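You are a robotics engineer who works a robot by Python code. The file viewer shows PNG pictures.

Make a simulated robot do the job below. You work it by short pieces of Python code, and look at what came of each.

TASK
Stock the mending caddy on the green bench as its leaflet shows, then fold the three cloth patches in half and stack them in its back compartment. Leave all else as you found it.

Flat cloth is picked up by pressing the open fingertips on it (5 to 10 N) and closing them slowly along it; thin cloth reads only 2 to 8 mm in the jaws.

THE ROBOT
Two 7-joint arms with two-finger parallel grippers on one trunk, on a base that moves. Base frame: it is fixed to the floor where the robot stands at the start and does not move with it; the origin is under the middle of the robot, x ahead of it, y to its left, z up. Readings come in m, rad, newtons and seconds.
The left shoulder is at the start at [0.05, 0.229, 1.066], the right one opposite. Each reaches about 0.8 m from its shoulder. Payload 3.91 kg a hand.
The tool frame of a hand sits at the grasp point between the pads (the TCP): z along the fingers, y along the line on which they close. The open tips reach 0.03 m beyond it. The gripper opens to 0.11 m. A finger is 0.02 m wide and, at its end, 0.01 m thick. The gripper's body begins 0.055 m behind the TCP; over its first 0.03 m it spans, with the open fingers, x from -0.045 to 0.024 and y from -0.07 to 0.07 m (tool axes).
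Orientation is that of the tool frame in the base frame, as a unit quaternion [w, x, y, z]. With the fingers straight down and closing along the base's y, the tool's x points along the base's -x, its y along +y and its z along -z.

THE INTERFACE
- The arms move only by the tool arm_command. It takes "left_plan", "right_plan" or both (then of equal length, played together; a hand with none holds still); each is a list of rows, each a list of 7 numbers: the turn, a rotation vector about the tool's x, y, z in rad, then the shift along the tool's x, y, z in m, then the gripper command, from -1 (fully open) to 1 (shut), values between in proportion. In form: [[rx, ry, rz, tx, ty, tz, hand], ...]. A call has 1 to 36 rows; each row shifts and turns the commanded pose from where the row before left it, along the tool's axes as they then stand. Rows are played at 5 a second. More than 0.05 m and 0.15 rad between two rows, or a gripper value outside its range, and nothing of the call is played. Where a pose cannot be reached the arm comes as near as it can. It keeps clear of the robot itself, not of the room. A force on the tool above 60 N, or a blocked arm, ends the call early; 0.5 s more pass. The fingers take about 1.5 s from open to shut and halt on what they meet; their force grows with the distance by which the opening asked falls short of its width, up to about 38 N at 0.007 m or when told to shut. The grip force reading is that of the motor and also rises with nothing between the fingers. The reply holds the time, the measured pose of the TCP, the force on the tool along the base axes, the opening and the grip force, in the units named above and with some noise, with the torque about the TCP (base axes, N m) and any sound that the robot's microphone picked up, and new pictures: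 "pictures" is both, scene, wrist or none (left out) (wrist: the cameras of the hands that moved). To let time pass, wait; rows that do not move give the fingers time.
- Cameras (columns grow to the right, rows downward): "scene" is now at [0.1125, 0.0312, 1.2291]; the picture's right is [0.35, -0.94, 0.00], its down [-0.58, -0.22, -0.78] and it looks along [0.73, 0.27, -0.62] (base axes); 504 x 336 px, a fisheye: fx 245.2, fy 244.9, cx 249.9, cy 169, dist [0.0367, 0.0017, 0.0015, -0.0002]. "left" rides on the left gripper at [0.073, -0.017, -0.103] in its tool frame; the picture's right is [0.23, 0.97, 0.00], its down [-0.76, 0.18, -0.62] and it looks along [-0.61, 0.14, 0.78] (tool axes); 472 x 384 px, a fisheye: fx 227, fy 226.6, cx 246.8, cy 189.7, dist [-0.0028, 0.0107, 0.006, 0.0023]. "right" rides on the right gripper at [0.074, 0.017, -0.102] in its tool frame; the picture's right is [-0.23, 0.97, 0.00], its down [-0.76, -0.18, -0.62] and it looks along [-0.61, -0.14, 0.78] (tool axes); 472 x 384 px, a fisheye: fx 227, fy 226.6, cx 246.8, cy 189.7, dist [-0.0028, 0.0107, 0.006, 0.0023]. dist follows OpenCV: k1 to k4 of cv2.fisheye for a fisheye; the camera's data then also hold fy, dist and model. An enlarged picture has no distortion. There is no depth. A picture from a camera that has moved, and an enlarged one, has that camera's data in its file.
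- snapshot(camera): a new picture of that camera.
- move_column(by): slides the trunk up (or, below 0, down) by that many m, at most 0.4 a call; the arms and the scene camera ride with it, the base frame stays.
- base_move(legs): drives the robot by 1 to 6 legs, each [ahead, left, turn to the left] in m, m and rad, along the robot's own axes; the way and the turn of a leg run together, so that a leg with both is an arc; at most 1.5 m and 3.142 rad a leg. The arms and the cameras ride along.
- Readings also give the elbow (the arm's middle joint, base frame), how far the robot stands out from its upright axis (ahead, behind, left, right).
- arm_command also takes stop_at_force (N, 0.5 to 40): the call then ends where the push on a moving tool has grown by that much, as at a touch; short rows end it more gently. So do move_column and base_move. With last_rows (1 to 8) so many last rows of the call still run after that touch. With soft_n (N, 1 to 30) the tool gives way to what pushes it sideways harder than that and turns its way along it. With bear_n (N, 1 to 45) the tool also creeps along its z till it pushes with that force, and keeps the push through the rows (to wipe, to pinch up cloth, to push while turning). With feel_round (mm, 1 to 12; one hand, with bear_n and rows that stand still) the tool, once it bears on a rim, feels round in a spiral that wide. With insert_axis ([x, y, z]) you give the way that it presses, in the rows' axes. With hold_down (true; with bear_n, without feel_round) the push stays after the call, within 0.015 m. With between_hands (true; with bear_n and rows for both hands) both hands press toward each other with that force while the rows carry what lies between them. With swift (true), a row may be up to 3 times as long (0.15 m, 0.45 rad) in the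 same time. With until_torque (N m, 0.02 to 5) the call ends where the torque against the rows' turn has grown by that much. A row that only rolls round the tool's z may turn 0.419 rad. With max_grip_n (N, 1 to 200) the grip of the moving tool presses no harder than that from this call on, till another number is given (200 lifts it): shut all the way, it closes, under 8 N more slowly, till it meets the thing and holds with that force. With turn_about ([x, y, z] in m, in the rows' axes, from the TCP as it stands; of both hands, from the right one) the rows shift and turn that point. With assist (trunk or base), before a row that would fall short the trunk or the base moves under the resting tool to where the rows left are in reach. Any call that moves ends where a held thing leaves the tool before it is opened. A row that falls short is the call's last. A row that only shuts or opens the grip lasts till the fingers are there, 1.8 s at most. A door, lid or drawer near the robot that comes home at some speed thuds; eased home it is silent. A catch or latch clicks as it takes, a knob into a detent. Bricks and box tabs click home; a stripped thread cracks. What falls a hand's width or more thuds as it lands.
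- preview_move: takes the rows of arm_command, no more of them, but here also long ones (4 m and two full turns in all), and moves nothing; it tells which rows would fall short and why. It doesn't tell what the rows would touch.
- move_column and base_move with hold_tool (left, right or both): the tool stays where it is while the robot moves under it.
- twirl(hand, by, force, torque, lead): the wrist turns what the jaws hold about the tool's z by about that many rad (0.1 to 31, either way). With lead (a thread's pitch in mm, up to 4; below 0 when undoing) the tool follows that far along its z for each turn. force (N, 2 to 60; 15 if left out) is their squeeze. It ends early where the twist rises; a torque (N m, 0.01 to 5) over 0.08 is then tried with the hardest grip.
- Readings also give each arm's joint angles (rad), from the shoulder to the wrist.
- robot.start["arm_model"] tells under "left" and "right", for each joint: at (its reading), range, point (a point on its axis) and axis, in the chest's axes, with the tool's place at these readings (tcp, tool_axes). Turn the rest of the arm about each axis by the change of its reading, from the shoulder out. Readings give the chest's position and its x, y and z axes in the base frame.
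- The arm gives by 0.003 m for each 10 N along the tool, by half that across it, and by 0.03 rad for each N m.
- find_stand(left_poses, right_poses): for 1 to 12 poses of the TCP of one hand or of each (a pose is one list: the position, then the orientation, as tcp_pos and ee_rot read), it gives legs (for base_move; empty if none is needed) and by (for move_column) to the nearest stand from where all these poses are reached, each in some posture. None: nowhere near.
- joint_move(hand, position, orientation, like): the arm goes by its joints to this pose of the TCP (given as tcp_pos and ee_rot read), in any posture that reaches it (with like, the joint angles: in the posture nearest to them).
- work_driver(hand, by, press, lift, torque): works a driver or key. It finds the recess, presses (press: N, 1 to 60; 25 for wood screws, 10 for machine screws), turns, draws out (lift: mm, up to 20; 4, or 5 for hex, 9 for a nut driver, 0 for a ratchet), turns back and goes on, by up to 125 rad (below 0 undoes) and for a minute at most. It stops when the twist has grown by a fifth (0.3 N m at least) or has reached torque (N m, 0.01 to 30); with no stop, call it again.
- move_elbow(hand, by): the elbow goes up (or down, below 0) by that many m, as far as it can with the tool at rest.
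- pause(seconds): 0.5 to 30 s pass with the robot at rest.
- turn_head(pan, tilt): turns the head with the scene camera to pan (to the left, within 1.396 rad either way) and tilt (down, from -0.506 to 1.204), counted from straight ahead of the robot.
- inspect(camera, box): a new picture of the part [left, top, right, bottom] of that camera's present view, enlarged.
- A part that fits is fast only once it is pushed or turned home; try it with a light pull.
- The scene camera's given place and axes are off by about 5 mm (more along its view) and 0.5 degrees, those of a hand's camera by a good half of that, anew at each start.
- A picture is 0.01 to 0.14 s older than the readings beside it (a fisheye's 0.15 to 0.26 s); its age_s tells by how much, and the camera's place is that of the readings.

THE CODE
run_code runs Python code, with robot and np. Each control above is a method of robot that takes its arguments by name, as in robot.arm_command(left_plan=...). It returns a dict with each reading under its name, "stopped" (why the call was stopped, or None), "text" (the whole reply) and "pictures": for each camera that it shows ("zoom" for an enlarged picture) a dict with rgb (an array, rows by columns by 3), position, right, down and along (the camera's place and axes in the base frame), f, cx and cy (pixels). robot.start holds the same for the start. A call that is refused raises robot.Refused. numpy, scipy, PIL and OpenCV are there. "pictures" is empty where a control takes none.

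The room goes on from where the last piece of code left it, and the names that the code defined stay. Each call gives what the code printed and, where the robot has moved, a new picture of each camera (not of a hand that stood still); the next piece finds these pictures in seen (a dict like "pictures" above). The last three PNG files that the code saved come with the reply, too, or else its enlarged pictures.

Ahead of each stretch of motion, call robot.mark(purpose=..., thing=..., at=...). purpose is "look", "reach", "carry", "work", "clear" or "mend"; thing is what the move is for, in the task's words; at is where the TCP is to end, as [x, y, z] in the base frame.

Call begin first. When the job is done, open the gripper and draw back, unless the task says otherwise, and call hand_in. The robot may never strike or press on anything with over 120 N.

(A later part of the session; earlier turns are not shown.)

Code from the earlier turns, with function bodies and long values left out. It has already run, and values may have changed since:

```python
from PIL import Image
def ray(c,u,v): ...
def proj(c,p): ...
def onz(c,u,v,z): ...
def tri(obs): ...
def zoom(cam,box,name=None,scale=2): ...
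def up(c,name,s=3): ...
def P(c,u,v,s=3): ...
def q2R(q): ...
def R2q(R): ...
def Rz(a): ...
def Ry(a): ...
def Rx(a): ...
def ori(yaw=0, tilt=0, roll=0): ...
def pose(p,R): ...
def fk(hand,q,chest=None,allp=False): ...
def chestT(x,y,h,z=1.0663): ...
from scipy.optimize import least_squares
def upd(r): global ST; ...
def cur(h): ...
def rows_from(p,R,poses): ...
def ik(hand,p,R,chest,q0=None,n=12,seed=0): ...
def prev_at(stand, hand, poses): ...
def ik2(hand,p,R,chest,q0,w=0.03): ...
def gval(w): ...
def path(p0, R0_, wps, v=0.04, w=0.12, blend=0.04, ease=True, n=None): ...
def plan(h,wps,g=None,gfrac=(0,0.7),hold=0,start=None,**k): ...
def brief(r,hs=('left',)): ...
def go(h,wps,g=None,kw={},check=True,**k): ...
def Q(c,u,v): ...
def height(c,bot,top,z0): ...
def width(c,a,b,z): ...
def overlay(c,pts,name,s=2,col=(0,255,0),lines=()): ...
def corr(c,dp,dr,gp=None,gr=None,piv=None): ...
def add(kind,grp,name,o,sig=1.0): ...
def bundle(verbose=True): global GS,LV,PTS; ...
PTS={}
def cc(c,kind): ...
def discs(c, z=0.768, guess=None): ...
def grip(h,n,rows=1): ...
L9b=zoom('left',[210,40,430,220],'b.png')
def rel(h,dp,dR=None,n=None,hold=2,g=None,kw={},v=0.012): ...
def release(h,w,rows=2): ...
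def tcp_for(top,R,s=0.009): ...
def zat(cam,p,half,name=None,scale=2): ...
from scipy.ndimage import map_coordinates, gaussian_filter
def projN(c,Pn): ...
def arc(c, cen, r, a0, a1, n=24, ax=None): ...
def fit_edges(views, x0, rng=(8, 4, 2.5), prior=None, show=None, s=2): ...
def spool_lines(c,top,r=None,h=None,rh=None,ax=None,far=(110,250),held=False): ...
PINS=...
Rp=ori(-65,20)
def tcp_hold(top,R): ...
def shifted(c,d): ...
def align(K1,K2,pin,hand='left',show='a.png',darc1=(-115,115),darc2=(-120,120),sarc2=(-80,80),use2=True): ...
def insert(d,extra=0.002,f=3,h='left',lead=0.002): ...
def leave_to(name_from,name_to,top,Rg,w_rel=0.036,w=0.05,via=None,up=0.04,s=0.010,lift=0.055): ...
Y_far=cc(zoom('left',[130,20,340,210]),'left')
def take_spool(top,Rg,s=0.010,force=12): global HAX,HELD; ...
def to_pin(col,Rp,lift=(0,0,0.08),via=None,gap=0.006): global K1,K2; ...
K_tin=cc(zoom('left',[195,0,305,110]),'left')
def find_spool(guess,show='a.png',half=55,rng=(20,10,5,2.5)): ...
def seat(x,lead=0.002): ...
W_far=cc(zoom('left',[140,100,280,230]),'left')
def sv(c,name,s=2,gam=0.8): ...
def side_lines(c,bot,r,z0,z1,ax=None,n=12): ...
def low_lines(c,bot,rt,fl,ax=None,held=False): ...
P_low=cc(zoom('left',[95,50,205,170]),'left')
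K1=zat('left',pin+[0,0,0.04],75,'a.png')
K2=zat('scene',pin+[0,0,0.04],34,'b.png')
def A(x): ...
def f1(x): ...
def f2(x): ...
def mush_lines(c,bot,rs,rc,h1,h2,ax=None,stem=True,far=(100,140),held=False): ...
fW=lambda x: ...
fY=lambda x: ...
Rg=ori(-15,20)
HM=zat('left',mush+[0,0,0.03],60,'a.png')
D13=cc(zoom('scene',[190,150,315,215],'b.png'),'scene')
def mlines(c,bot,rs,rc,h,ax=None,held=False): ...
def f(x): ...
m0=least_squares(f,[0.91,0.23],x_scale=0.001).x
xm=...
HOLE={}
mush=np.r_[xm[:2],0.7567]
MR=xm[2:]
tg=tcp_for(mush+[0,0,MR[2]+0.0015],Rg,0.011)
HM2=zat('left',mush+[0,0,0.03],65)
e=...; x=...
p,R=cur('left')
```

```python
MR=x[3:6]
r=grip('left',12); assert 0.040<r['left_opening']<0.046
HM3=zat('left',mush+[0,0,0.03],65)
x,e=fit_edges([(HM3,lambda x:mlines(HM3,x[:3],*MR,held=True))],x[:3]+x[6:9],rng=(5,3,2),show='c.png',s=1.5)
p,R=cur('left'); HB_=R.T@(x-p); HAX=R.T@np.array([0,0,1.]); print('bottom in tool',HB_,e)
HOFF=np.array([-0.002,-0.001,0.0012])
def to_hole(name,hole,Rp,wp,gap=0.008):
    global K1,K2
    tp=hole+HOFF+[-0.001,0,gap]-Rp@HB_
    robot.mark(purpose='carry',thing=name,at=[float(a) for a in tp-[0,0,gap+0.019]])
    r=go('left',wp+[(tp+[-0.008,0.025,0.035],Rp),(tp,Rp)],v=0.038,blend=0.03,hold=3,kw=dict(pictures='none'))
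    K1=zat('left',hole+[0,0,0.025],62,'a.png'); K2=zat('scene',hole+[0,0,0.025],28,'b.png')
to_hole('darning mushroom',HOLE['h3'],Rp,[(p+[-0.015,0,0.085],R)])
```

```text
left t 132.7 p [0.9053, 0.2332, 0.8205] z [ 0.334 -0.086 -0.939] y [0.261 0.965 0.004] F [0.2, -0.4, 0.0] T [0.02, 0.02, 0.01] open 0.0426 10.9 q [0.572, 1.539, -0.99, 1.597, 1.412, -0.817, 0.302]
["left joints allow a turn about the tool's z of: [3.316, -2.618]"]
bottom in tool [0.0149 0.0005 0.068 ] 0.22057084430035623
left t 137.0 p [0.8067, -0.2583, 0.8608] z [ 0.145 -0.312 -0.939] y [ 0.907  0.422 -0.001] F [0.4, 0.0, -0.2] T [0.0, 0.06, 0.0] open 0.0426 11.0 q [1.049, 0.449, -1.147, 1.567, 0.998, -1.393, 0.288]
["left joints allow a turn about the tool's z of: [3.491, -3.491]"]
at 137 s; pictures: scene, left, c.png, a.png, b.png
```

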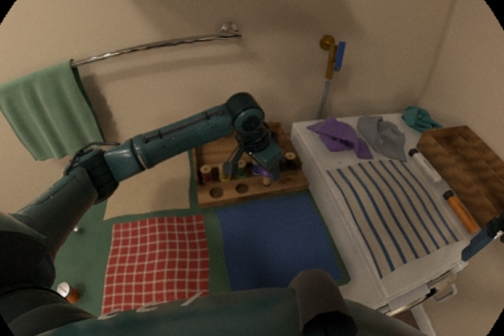

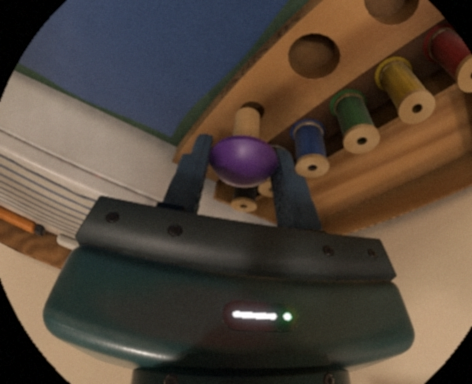

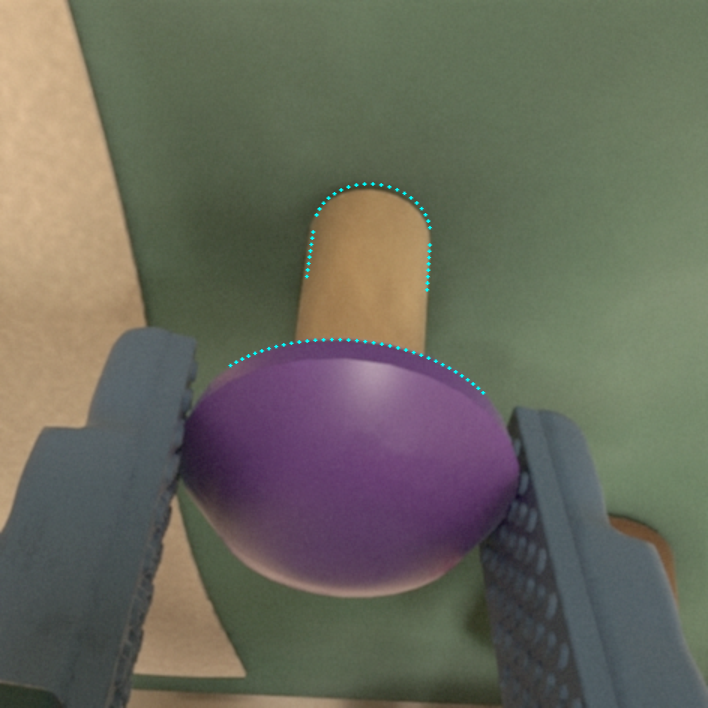

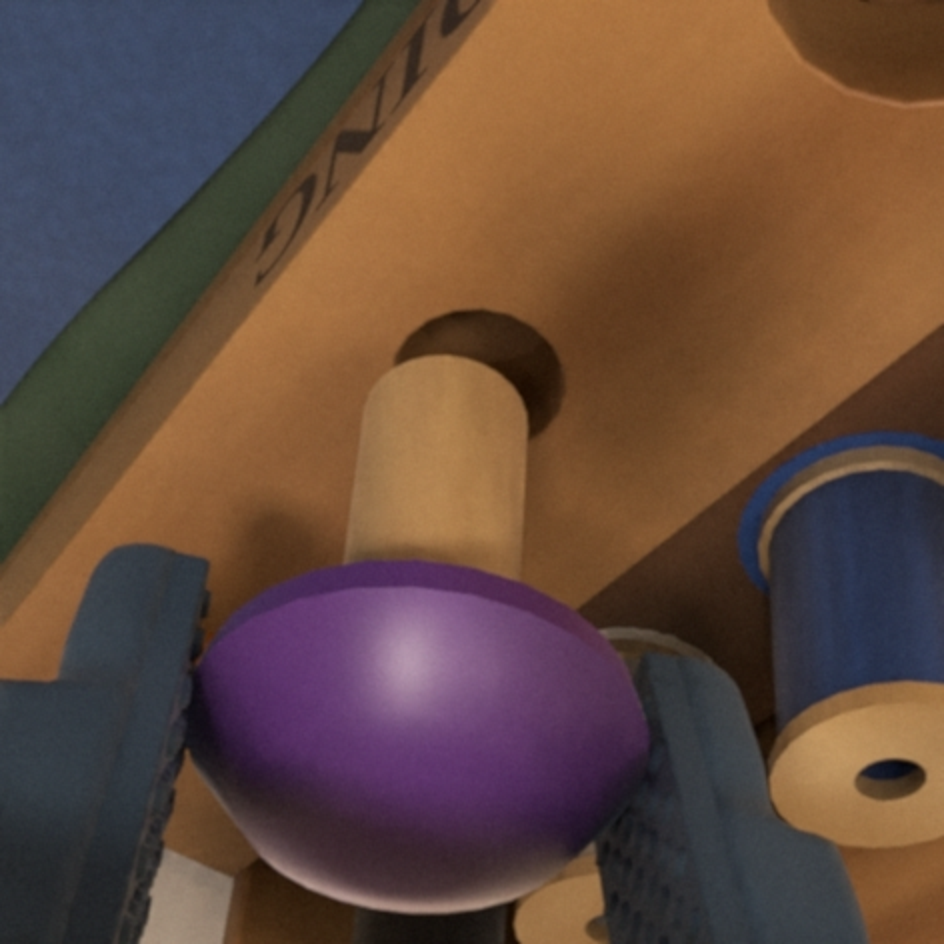

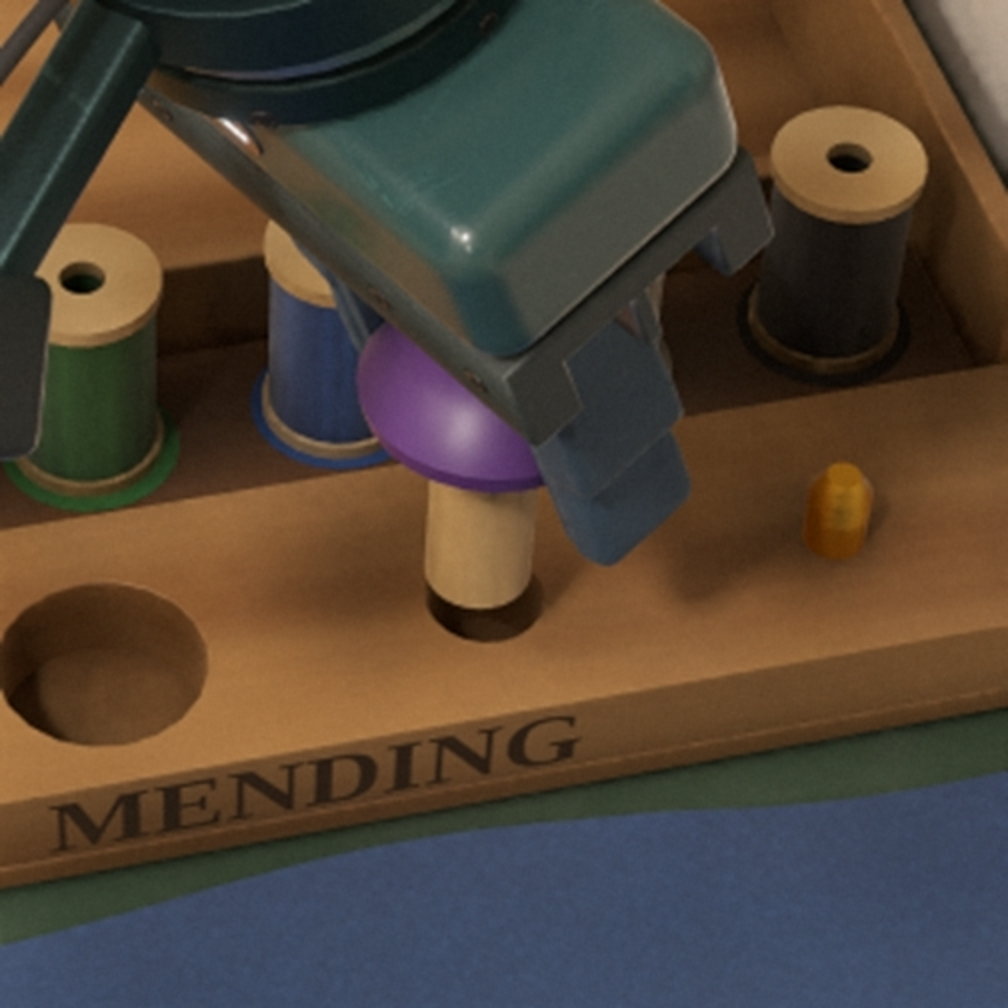

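```python
def init_near(K1,K2,uv1,uv2,r,g):
    def f(x): return np.r_[proj(K1,arc(K1,x,r,0,1,2)[0])-Q(K1,*uv1)[1:],proj(K2,arc(K2,x,r,0,1,2)[0])-Q(K2,*uv2)[1:]]
    s=least_squares(f,g,x_scale=0.001); print(s.x,np.round(s.fun,1)); return s.x
def align_hole(K1,K2,h0,b0,rh,rs,ha1,ha2,zs=(0.002,0.014),zs2=(0.002,0.012),sa=80,rng=(5,3,2),show='a.png'):
    def A(x): return np.array([x[6],x[7],1.])/np.linalg.norm([x[6],x[7],1.])
    def f1(x): return [arc(K1,x[3:6],x[12],-sa,sa,24,A(x))]+side_lines(K1,x[3:6],x[12],*zs,A(x),10)+[arc(K1,x[:3],x[11],*ha1,30)]
    def f2(x): return [arc(K2,x[3:6]+x[8:11],x[12],-sa,sa,24,A(x))]+side_lines(K2,x[3:6]+x[8:11],x[12],*zs2,A(x),10)+[arc(K2,x[:3]+x[8:11],x[11],*ha2,30)]
    x,e=fit_edges([(K1,f1),(K2,f2)],np.r_[h0,b0,0,0,0,0,0,rh,rs],rng=rng,prior=lambda x:np.r_[x[6:8]/0.05,x[8:11]/0.003,(x[11]-rh)/0.0003,(x[12]-rs)/0.0003],show=show,s=1.5)
    print('hole',x[:3],'bottom',x[3:6],'tilt',x[6:8],'off',x[8:11],'r',x[11:],'e',round(e,2),'\nhole-bottom',x[:3]-x[3:6]); return x
h0=init_near(K1,K2,(483,310),(482,641),0.01,HOLE['h3']); b0=init_near(K1,K2,(446,355),(476,609),0.0092,HOLE['h3']+[0,0,0.008])
x=align_hole(K1,K2,h0,b0,0.01,0.0092,(-110,60),(-90,90),zs=(0.002,0.016),zs2=(0.003,0.016))
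```

```text
[ 0.8137 -0.2658  0.7839] [ 0.  -1.6  1.3 -2.2]
[ 0.8064 -0.2617  0.8009] [-0.1 -1.7  1.4 -2.6]
hole [ 0.8142 -0.2662  0.7838] bottom [ 0.8078 -0.2623  0.7995] tilt [0.0066 0.0048] off [-0.0006  0.0011 -0.0007] r [0.0102 0.009 ] e 0.06 
hole-bottom [ 0.0064 -0.0039 -0.0157]
at 137 s; pictures: a.png
```

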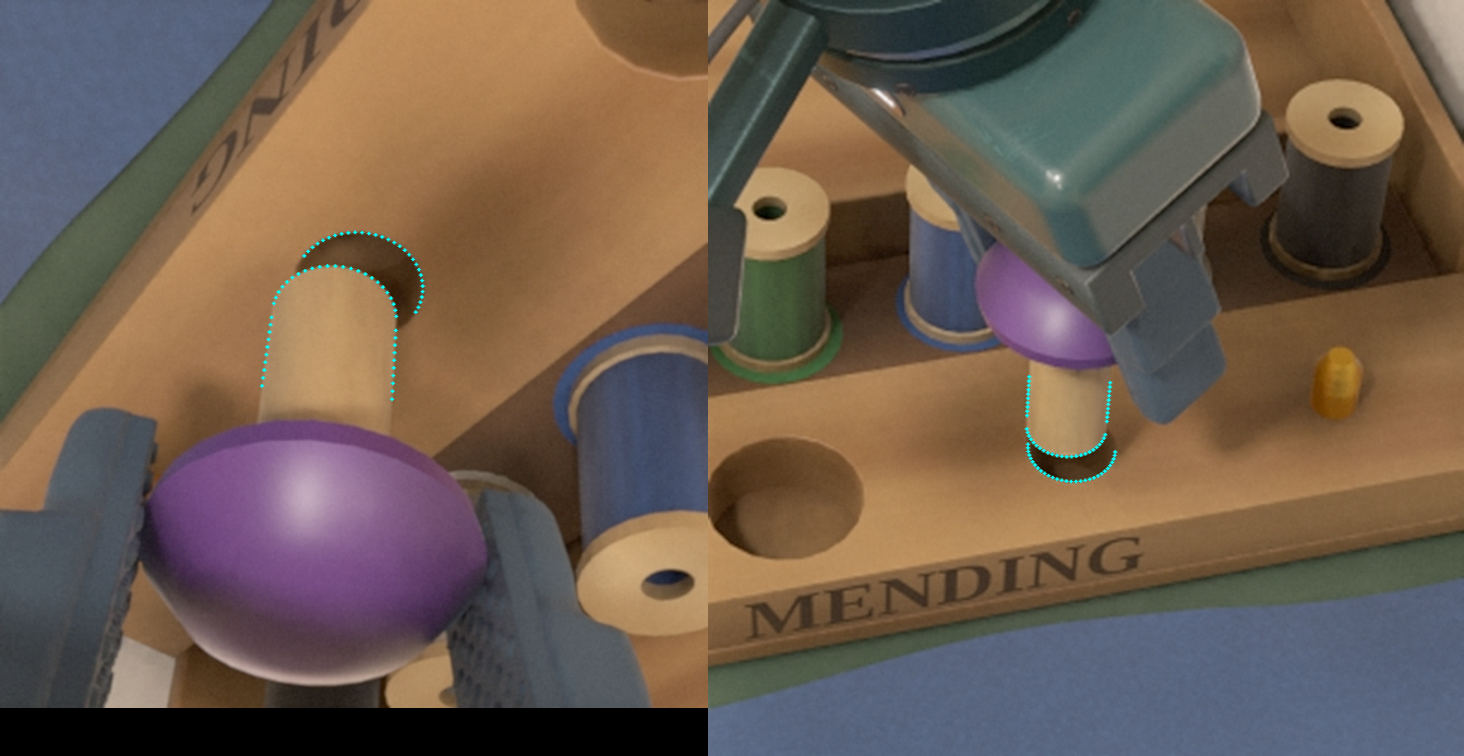

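```python
d=x[:3]-x[3:6]; p0=cur('left')[0]
r=rel('left',[d[0],d[1],d[2]+0.004],v=0.008,hold=2,kw=dict(pictures='none'))
K1=zat('left',HOLE['h3']+[0,0,0.02],62); K2=zat('scene',HOLE['h3']+[0,0,0.02],28)
x=align_hole(K1,K2,x[:3],x[3:6]+cur('left')[0]-p0,0.0102,0.009,(-75,75),(-75,75),zs=(0.004,0.018),zs2=(0.004,0.018),rng=(3,2.5,2))
```

```text
left t 138.3 p [0.8127, -0.262, 0.8477] z [ 0.145 -0.312 -0.939] y [ 0.907  0.422 -0.001] F [0.1, 0.0, 0.2] T [0.02, 0.03, 0.01] open 0.0426 10.7 q [1.038, 0.431, -1.154, 1.517, 0.99, -1.363, 0.262]
["left joints allow a turn about the tool's z of: [3.316, -3.491]"]
hole [ 0.8143 -0.2663  0.7838] bottom [ 0.8141 -0.2664  0.7864] tilt [ 0.0188 -0.0032] off [-0.0008  0.0014 -0.0005] r [0.0102 0.0091] e 0.05 
hole-bottom [ 0.0002  0.0001 -0.0025]
at 138 s; pictures: scene, left, a.png
```

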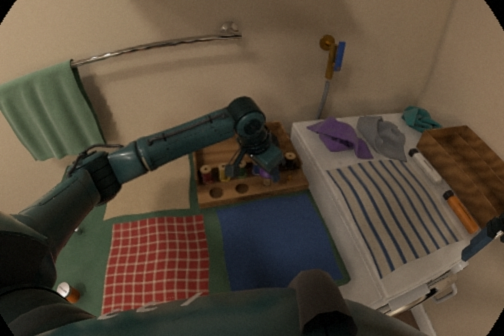

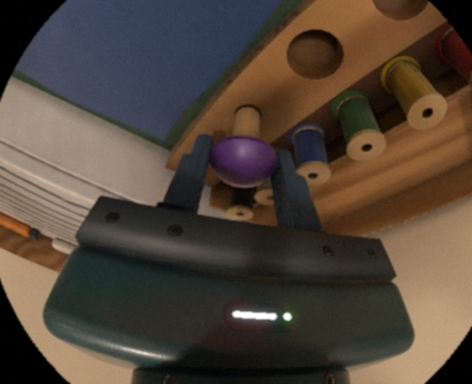

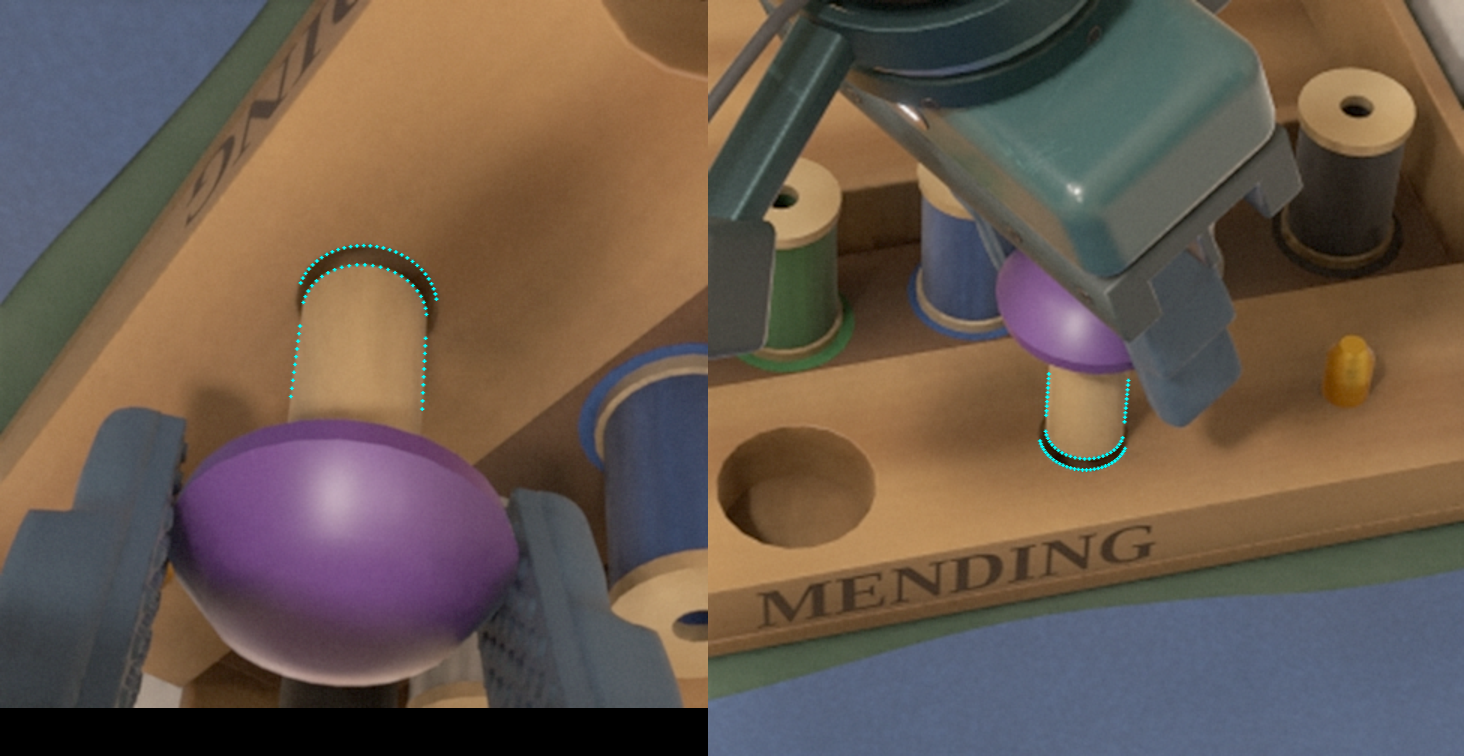

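```python
def seat_hole(x,depth=0.0185,lead=0.001):
    p0=cur('left')[0]; d=x[:3]-x[3:6]-[0,0,depth]; insert(d,lead=lead,extra=0.0045)
    if cur('left')[0][2]-p0[2]>d[2]+0.003: raise RuntimeError('not seated')
seat_hole(x)
def tin_lines(c,top,r,h,rb,ax=None,held=False):
    a=np.array([0,0,1.]) if ax is None else ax
    return [arc(c,top,r,*((150,210) if held else (95,265)),30,a),arc(c,top-a*h,rb,-65,65,24,a)]+side_lines(c,top-a*h,rb,0.004,0.022,a,10)
xt,e=fit_edges([(K_tin,lambda x:tin_lines(K_tin,np.r_[x[:2],0.7567+x[3]],*x[2:]))],[0.587,0.256,0.018,0.047,0.0178],rng=(14,8,4,2),show='c.png',s=1.5); print(xt,e)
tin=np.r_[xt[:2],0.7567+xt[3]]
assert np.linalg.norm(tin-PTS['tin'])<0.005
Rg=ori(-75,20)
r=leave_to('darning mushroom','button tin',tin,Rg,w_rel=0.051,w=0.058,via=tcp_for(tin,Rg)+[0.08,-0.04,0.05],up=0.04,s=0.016,lift=0.05)
HT=zat('left',tin-[0,0,0.02],60,'a.png')
K4=zat('scene',HOLE['h3']+[0,0,0.02],40,'b.png',1.5)
```

```text
left t 140.5 p [0.8127, -0.262, 0.8297] z [ 0.145 -0.312 -0.939] y [ 0.907  0.422 -0.001] F [0.0, -0.5, 0.4] T [0.06, 0.05, 0.01] open 0.0426 11.1 q [1.009, 0.426, -1.162, 1.494, 0.967, -1.326, 0.25]
STOPPED stopped in row 8 (left hand): the force on the tool changed by as much as was asked; the commanded pose now lies on the row's line, as far along as the tool got
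["left joints allow a turn about the tool's z of: [3.316, -3.491]", "stopped in row 8 (left hand): the force on the tool changed by as much as was asked; the commanded pose now lies on the row's line, as far along as the tool got"]
went [ 0.     0.    -0.018] of [ 0.0002  0.0001 -0.021 ]
Traceback (most recent call last):
  File "code66", line 5, in <module>
    seat_hole(x)
    ~~~~~~~~~^^^
  File "code66", line 4, in seat_hole
    if cur('left')[0][2]-p0[2]>d[2]+0.003: raise RuntimeError('not seated')
                                           ^^^^^^^^^^^^^^^^^^^^^^^^^^^^^^^^
RuntimeError: not seated
at 140 s; pictures: scene, left
```

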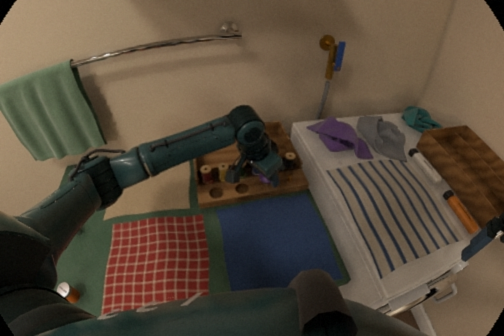

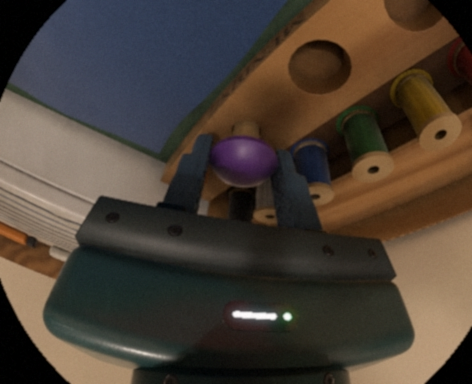

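```python
c=cc(L9b,'left')
im=(255*(c['rgb']/255.)**0.5).astype('uint8'); c2=dict(c); c2['rgb']=im
out=[]
for n,uv,rr in [('h3',(62,363),0.0102),('h2',(292,418),0.019),('h1',(501,471),0.019)]:
    h0=onz(*Q(c,*uv),0.7825); xh,e=fit_edges([(c,lambda x:[arc(c,np.r_[x[:2],0.7825],x[2],-180,175,40)])],[*h0[:2],rr],rng=(3,2)); print(n,xh)
    prof=[]
    for dep in np.arange(0.010,0.024,0.001):
        uv_=projN(c,arc(c,np.r_[xh[:2],0.7825-dep],xh[2],150,210,12)); g=gaussian_filter(c['rgb'].astype(float).sum(2),0.6)
        prof.append(map_coordinates(g,[uv_[:,1],uv_[:,0]],order=1).mean())
    print(np.round(prof))
Image.fromarray(im[140:290,0:300]).resize((1500,750),Image.BICUBIC).save('a.png')
K4=zat('scene',HOLE['h3']+[0,0,0.02],28,'b.png',1.5)
```

```text
h3 [ 0.8146 -0.2639  0.01  ]
[99. 98. 98. 97. 96. 95. 94. 93. 92. 92. 91. 91. 91. 91.]
h2 [ 0.8148 -0.1957  0.018 ]
[52. 50. 47. 45. 42. 39. 36. 33. 31. 29. 30. 32. 35. 39.]
h1 [ 0.815  -0.1278  0.0189]
[46. 43. 40. 35. 31. 27. 24. 21. 20. 21. 26. 32. 38. 43.]
at 140 s; pictures: a.png, b.png
```

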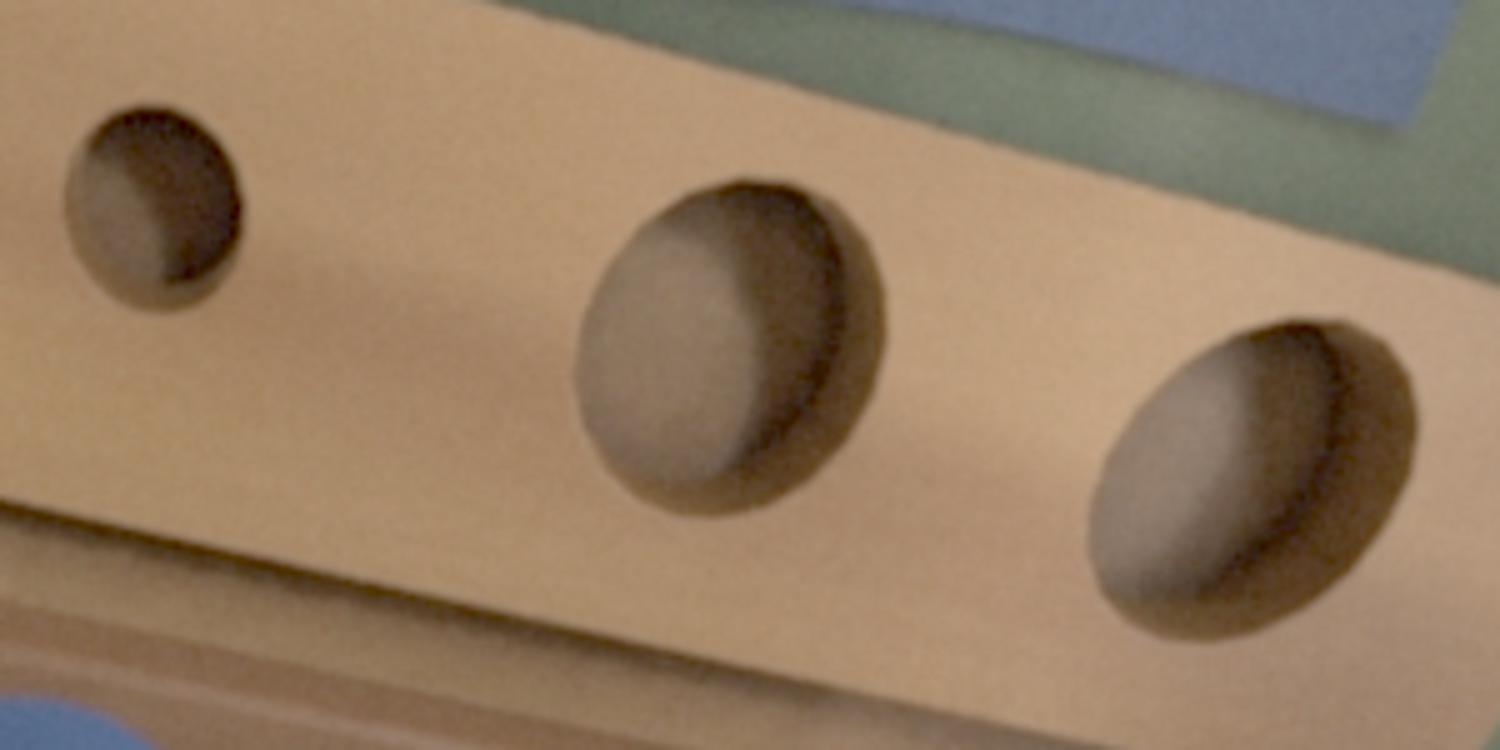

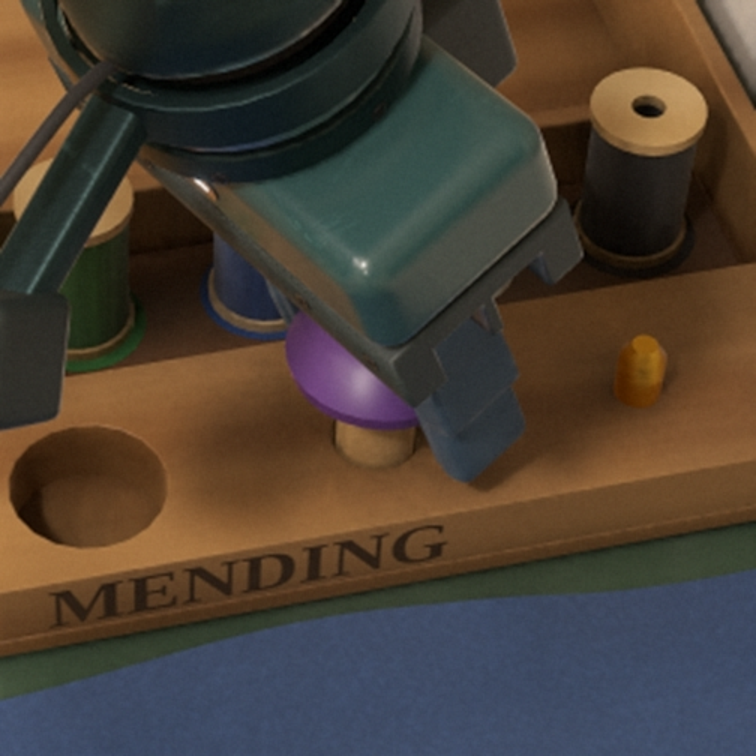

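```python
def tin_lines(c,top,r,h,rb,ax=None,held=False):
    a=np.array([0,0,1.]) if ax is None else ax
    return [arc(c,top,r,*((150,210) if held else (95,265)),30,a),arc(c,top-a*h,rb,-65,65,24,a)]+side_lines(c,top-a*h,rb,0.004,0.022,a,10)
xt,e=fit_edges([(K_tin,lambda x:tin_lines(K_tin,np.r_[x[:2],0.7567+x[3]],*x[2:]))],[0.587,0.256,0.018,0.047,0.0178],rng=(14,8,4,2),show='c.png',s=1.5); print(xt,e)
tin=np.r_[xt[:2],0.7567+xt[3]]
assert np.linalg.norm(tin-PTS['tin'])<0.005
Rg=ori(-75,20)
M0=zat('scene',HOLE['h3']+[0,0,0.02],28)
r=leave_to('darning mushroom','button tin',tin,Rg,w_rel=0.051,w=0.058,via=tcp_for(tin,Rg)+[0.08,-0.04,0.05],up=0.04,s=0.016,lift=0.05)
HT=zat('left',tin-[0,0,0.02],60,'a.png')
K4=zat('scene',HOLE['h3']+[0,0,0.02],28,'b.png',1.5)
```

```text
[0.5869 0.2542 0.0183 0.0467 0.0173] 0.24898844083313704
left t 141.1 p [0.8127, -0.2619, 0.8296] z [ 0.145 -0.312 -0.939] y [ 0.907  0.422 -0.001] F [0.4, -0.2, 0.4] T [0.03, 0.05, 0.0] open 0.0505 0.1 q [1.009, 0.426, -1.162, 1.494, 0.967, -1.326, 0.25]
["left joints allow a turn about the tool's z of: [3.316, -3.491]"]
left t 145.3 p [0.5845, 0.2583, 0.8576] z [ 0.088 -0.326 -0.941] y [0.966 0.258 0.001] F [-0.2, -0.2, 0.3] T [0.05, -0.02, 0.04] open 0.0566 0.0 q [0.853, 2.382, -1.819, 2.323, 2.009, -0.534, -1.407]
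["left joints allow a turn about the tool's z of: [1.745, -5.061]"]
at 145 s; pictures: scene, left, c.png, a.png, b.png
```

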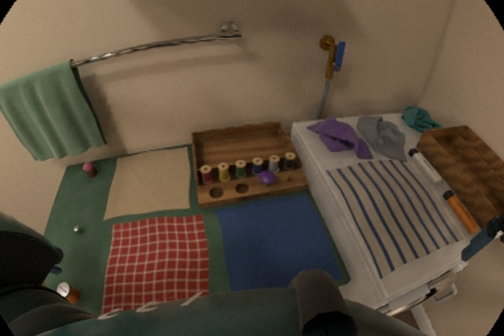

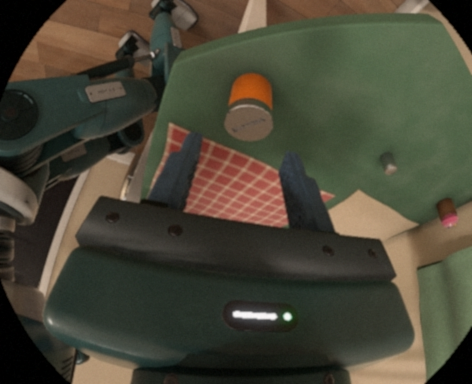

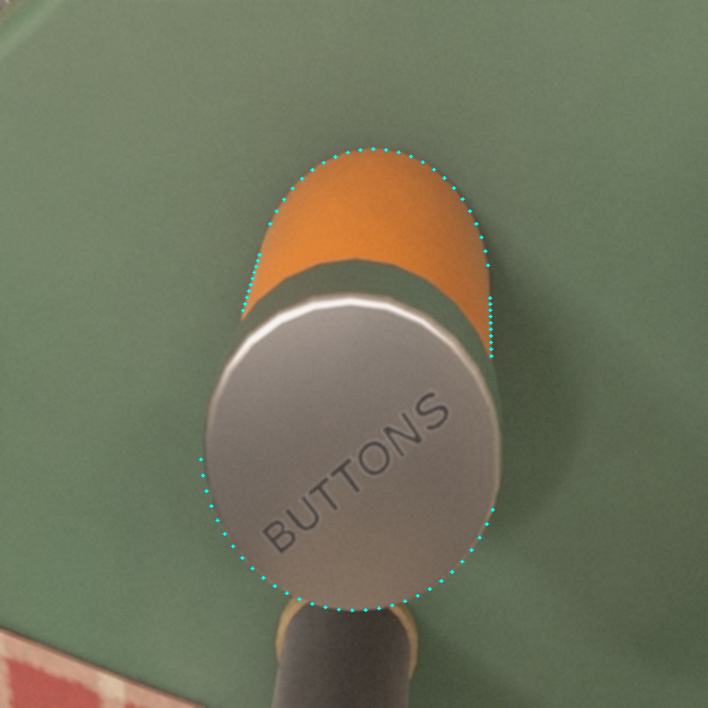

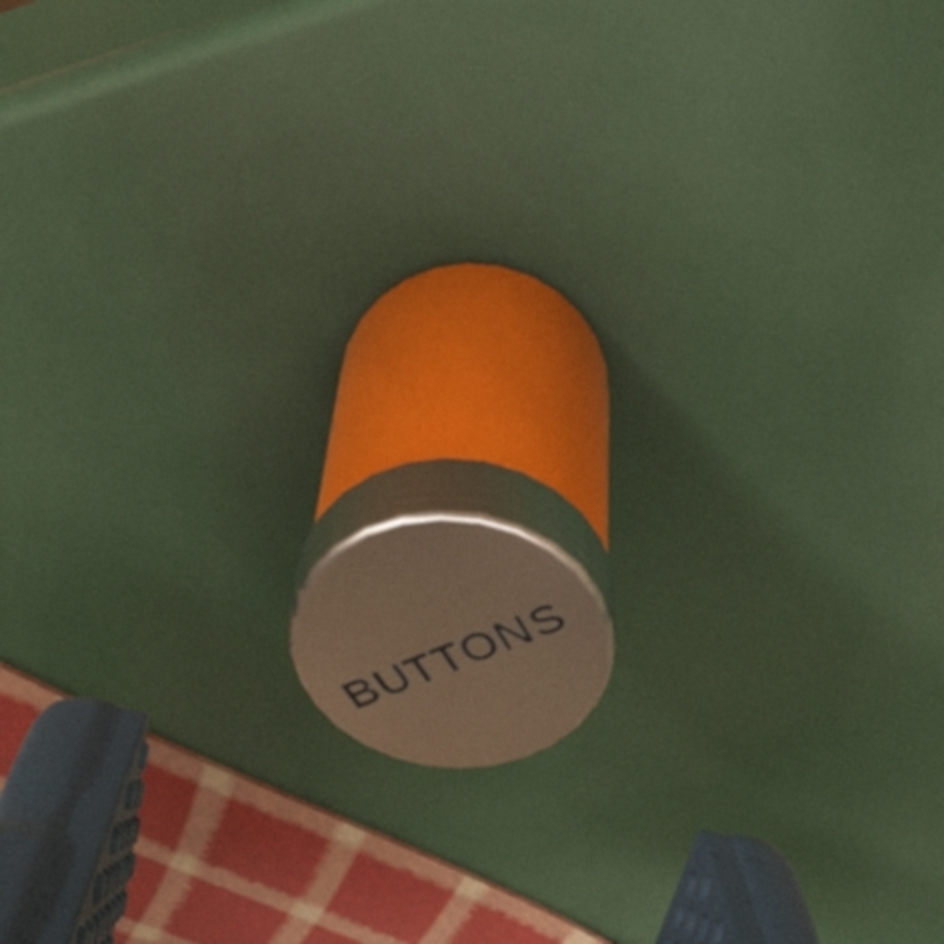

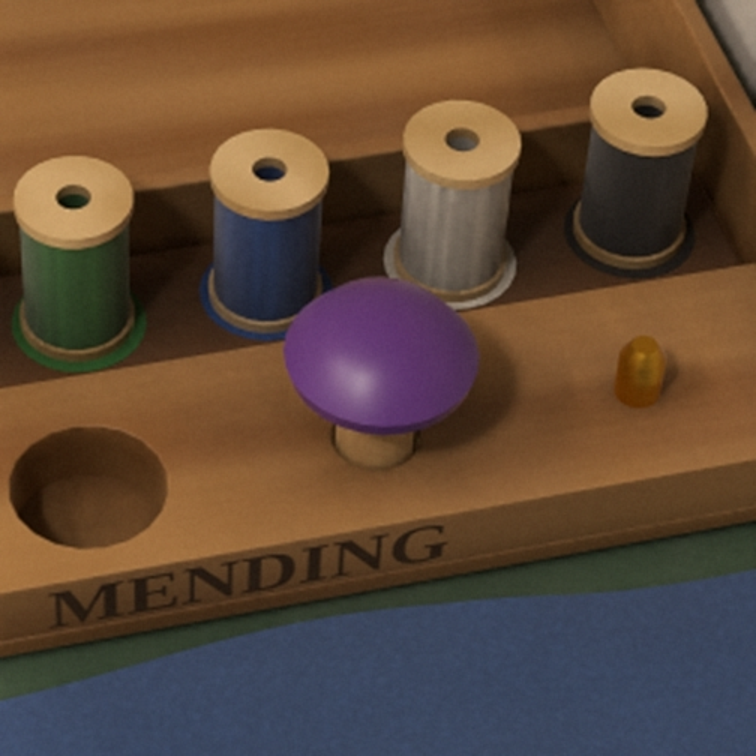

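```python
def tin2(c,bot,r,h,rb,hl,ax=None,held=False):
    a=np.array([0,0,1.]) if ax is None else ax
    return [arc(c,bot+a*h,r,*((155,205) if held else (100,260)),30,a),arc(c,bot,rb,-65,65,24,a),arc(c,bot+a*hl,r,-45,45,20,a)]+side_lines(c,bot,rb,0.004,0.022,a,10)
xt,e=fit_edges([(HT,lambda x:tin2(HT,np.r_[x[:2],0.7567],*x[2:]))],[*tin[:2],0.0178,0.0467,0.0173,0.037],rng=(10,6,4,2),show='a.png',s=1.5); print(xt,e)
TR=xt[2:]; tin=np.r_[xt[:2],0.7567+TR[1]]
tg=tcp_for(tin,Rg,0.015)
r=go('left',[(tg,Rg)],v=0.012,hold=1,kw=dict(pictures='none',stop_at_force=5))
HT2=zat('left',tin-[0,0,0.02],65)
x,e=fit_edges([(HT2,lambda x:tin2(HT2,x,*TR))],tin-[0,0,TR[1]],rng=(8,4,2),show='b.png',s=1.5); p,R=cur('left'); print(x,e,R.T@(x+[0,0,TR[1]]-p))
```

```text
[0.5865 0.2538 0.018  0.047  0.0173 0.0385] 0.19939184780721414
left t 147.5 p [0.5854, 0.2587, 0.8166] z [ 0.09  -0.327 -0.941] y [0.965 0.263 0.001] F [-0.5, -0.1, 0.0] T [0.01, -0.05, 0.03] open 0.0566 0.0 q [0.848, 2.244, -1.925, 2.257, 1.939, -0.405, -1.367]
["left joints allow a turn about the tool's z of: [1.745, -5.061]"]
[0.5871 0.2538 0.7566] 0.18611871219690268 [-0.0005  0.0004  0.0139]
at 148 s; pictures: scene, left, a.png, b.png
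```

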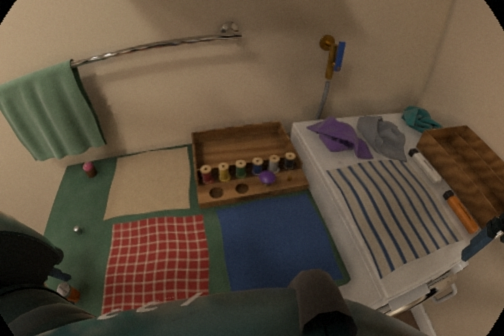

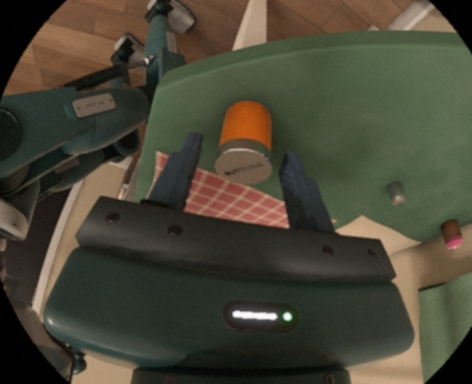

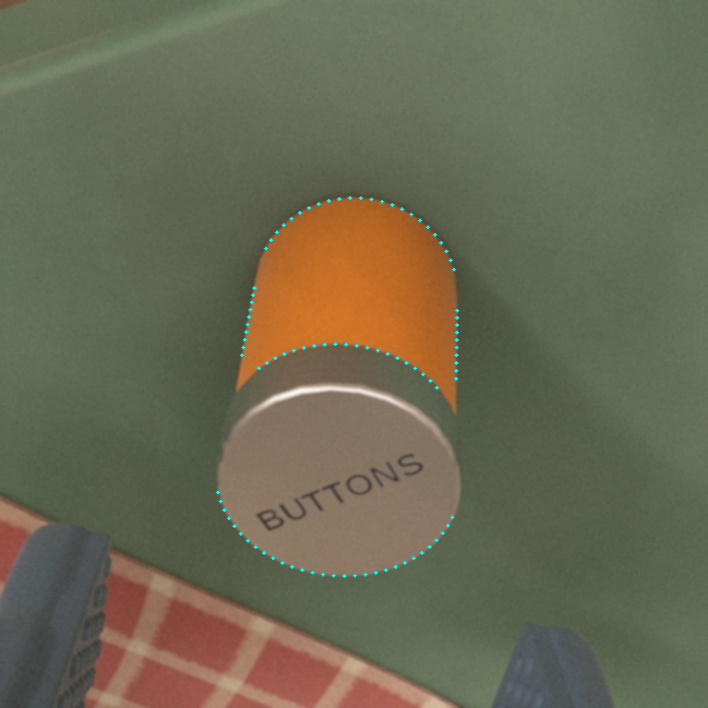

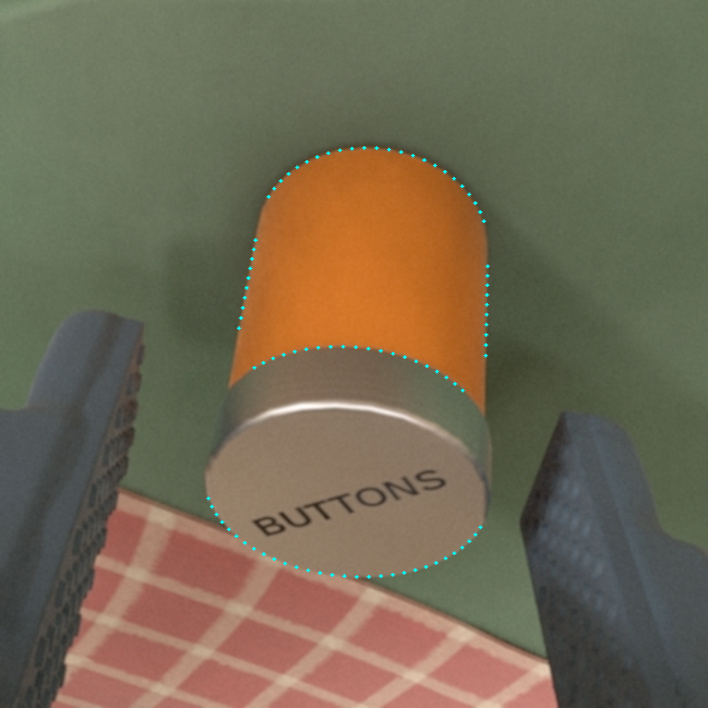

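```python
r=grip('left',14); assert 0.032<r['left_opening']<0.038
HT3=zat('left',tin-[0,0,0.02],65)
x,e=fit_edges([(HT3,lambda x:tin2(HT3,x,*TR,held=True))],x,rng=(5,3,2),show='c.png',s=1.5)
p,R=cur('left'); HB_=R.T@(x-p); print(HB_,e)
HOFF=np.array([0.0005,-0.001,0.0006])
to_hole('button tin',HOLE['h2'],Rp,[(p+[0.03,-0.015,0.05],R)],gap=0.007)
```

```text
left t 149.8 p [0.5858, 0.2585, 0.8163] z [ 0.086 -0.333 -0.939] y [ 0.965  0.264 -0.006] F [0.1, 0.0, 0.0] T [0.0, 0.02, 0.01] open 0.0346 11.8 q [0.86, 2.244, -1.93, 2.251, 1.951, -0.417, -1.379]
["left joints allow a turn about the tool's z of: [1.745, -5.061]"]
[0.0158 0.0002 0.0572] 0.21683548310097528
left t 153.9 p [0.8098, -0.1938, 0.8495] z [ 0.144 -0.305 -0.941] y [0.907 0.422 0.002] F [-0.1, -0.1, 0.2] T [0.04, 0.01, 0.02] open 0.0346 11.3 q [0.93, 0.621, -1.058, 1.721, 0.997, -1.4, 0.23]
["left joints allow a turn about the tool's z of: [3.316, -3.665]"]
at 154 s; pictures: scene, left, c.png, a.png, b.png
```

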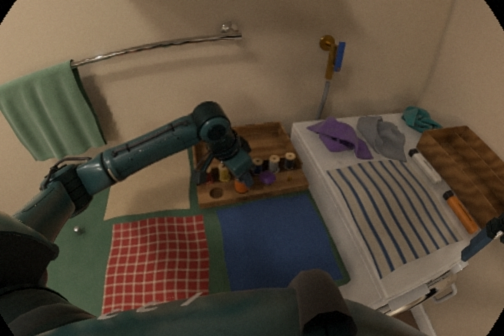

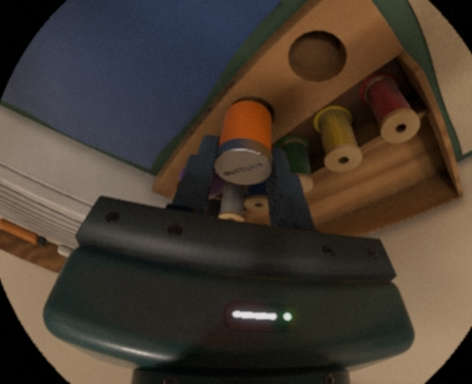

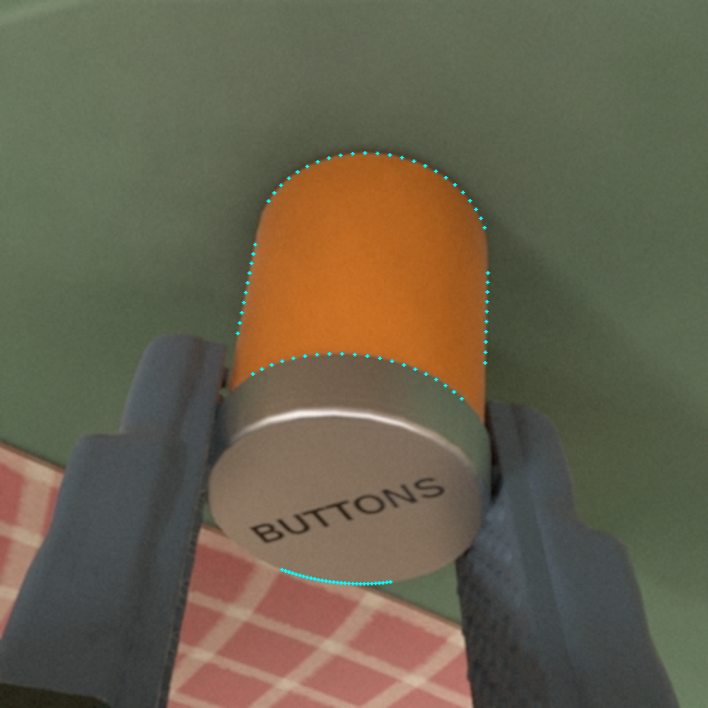

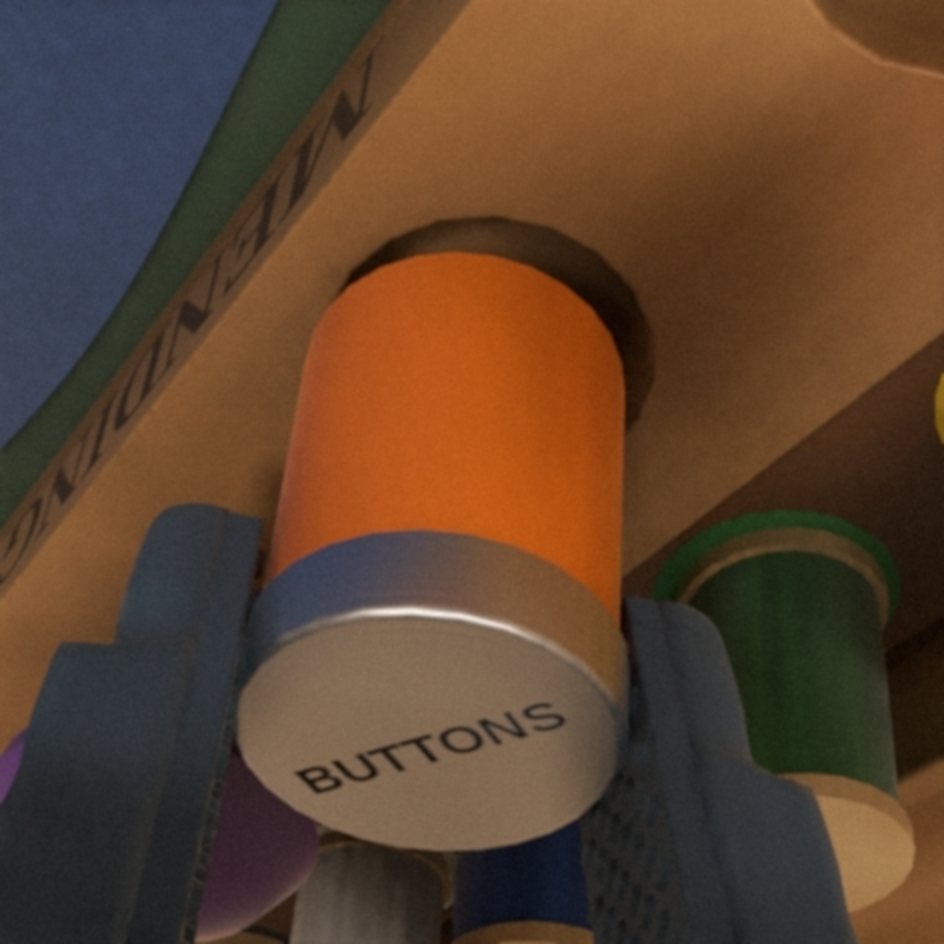

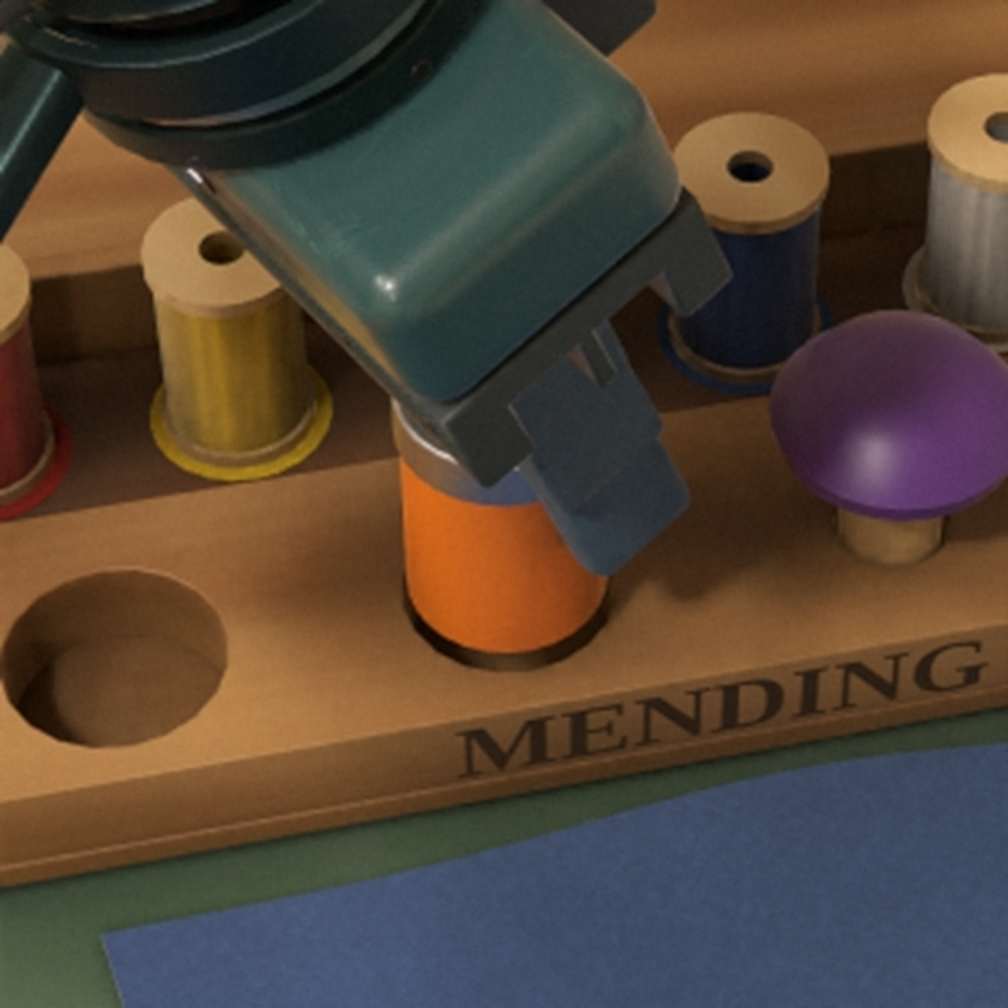

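```python
h0=init_near(K1,K2,(495,217),(508,671),0.0182,HOLE['h2']); b0=init_near(K1,K2,(474,252),(505,654),0.0173,HOLE['h2']+[0,0,0.007])
x=align_hole(K1,K2,h0,b0,0.0182,0.0173,(-100,45),(-70,70),zs=(0.004,0.018),zs2=(0.003,0.010),sa=70,rng=(4,3,2))
```

```text
[ 0.8134 -0.1969  0.7851] [-0.2 -1.7  1.4 -2.8]
[ 0.8103 -0.196   0.7929] [-0.4 -2.1  1.7 -3.7]
hole [ 0.815  -0.1979  0.7831] bottom [ 0.8115 -0.1969  0.7912] tilt [-0.002  -0.0028] off [-0.0007  0.0008 -0.0007] r [0.0183 0.0171] e 0.12 
hole-bottom [ 0.0035 -0.001  -0.0082]
at 154 s; pictures: a.png
```

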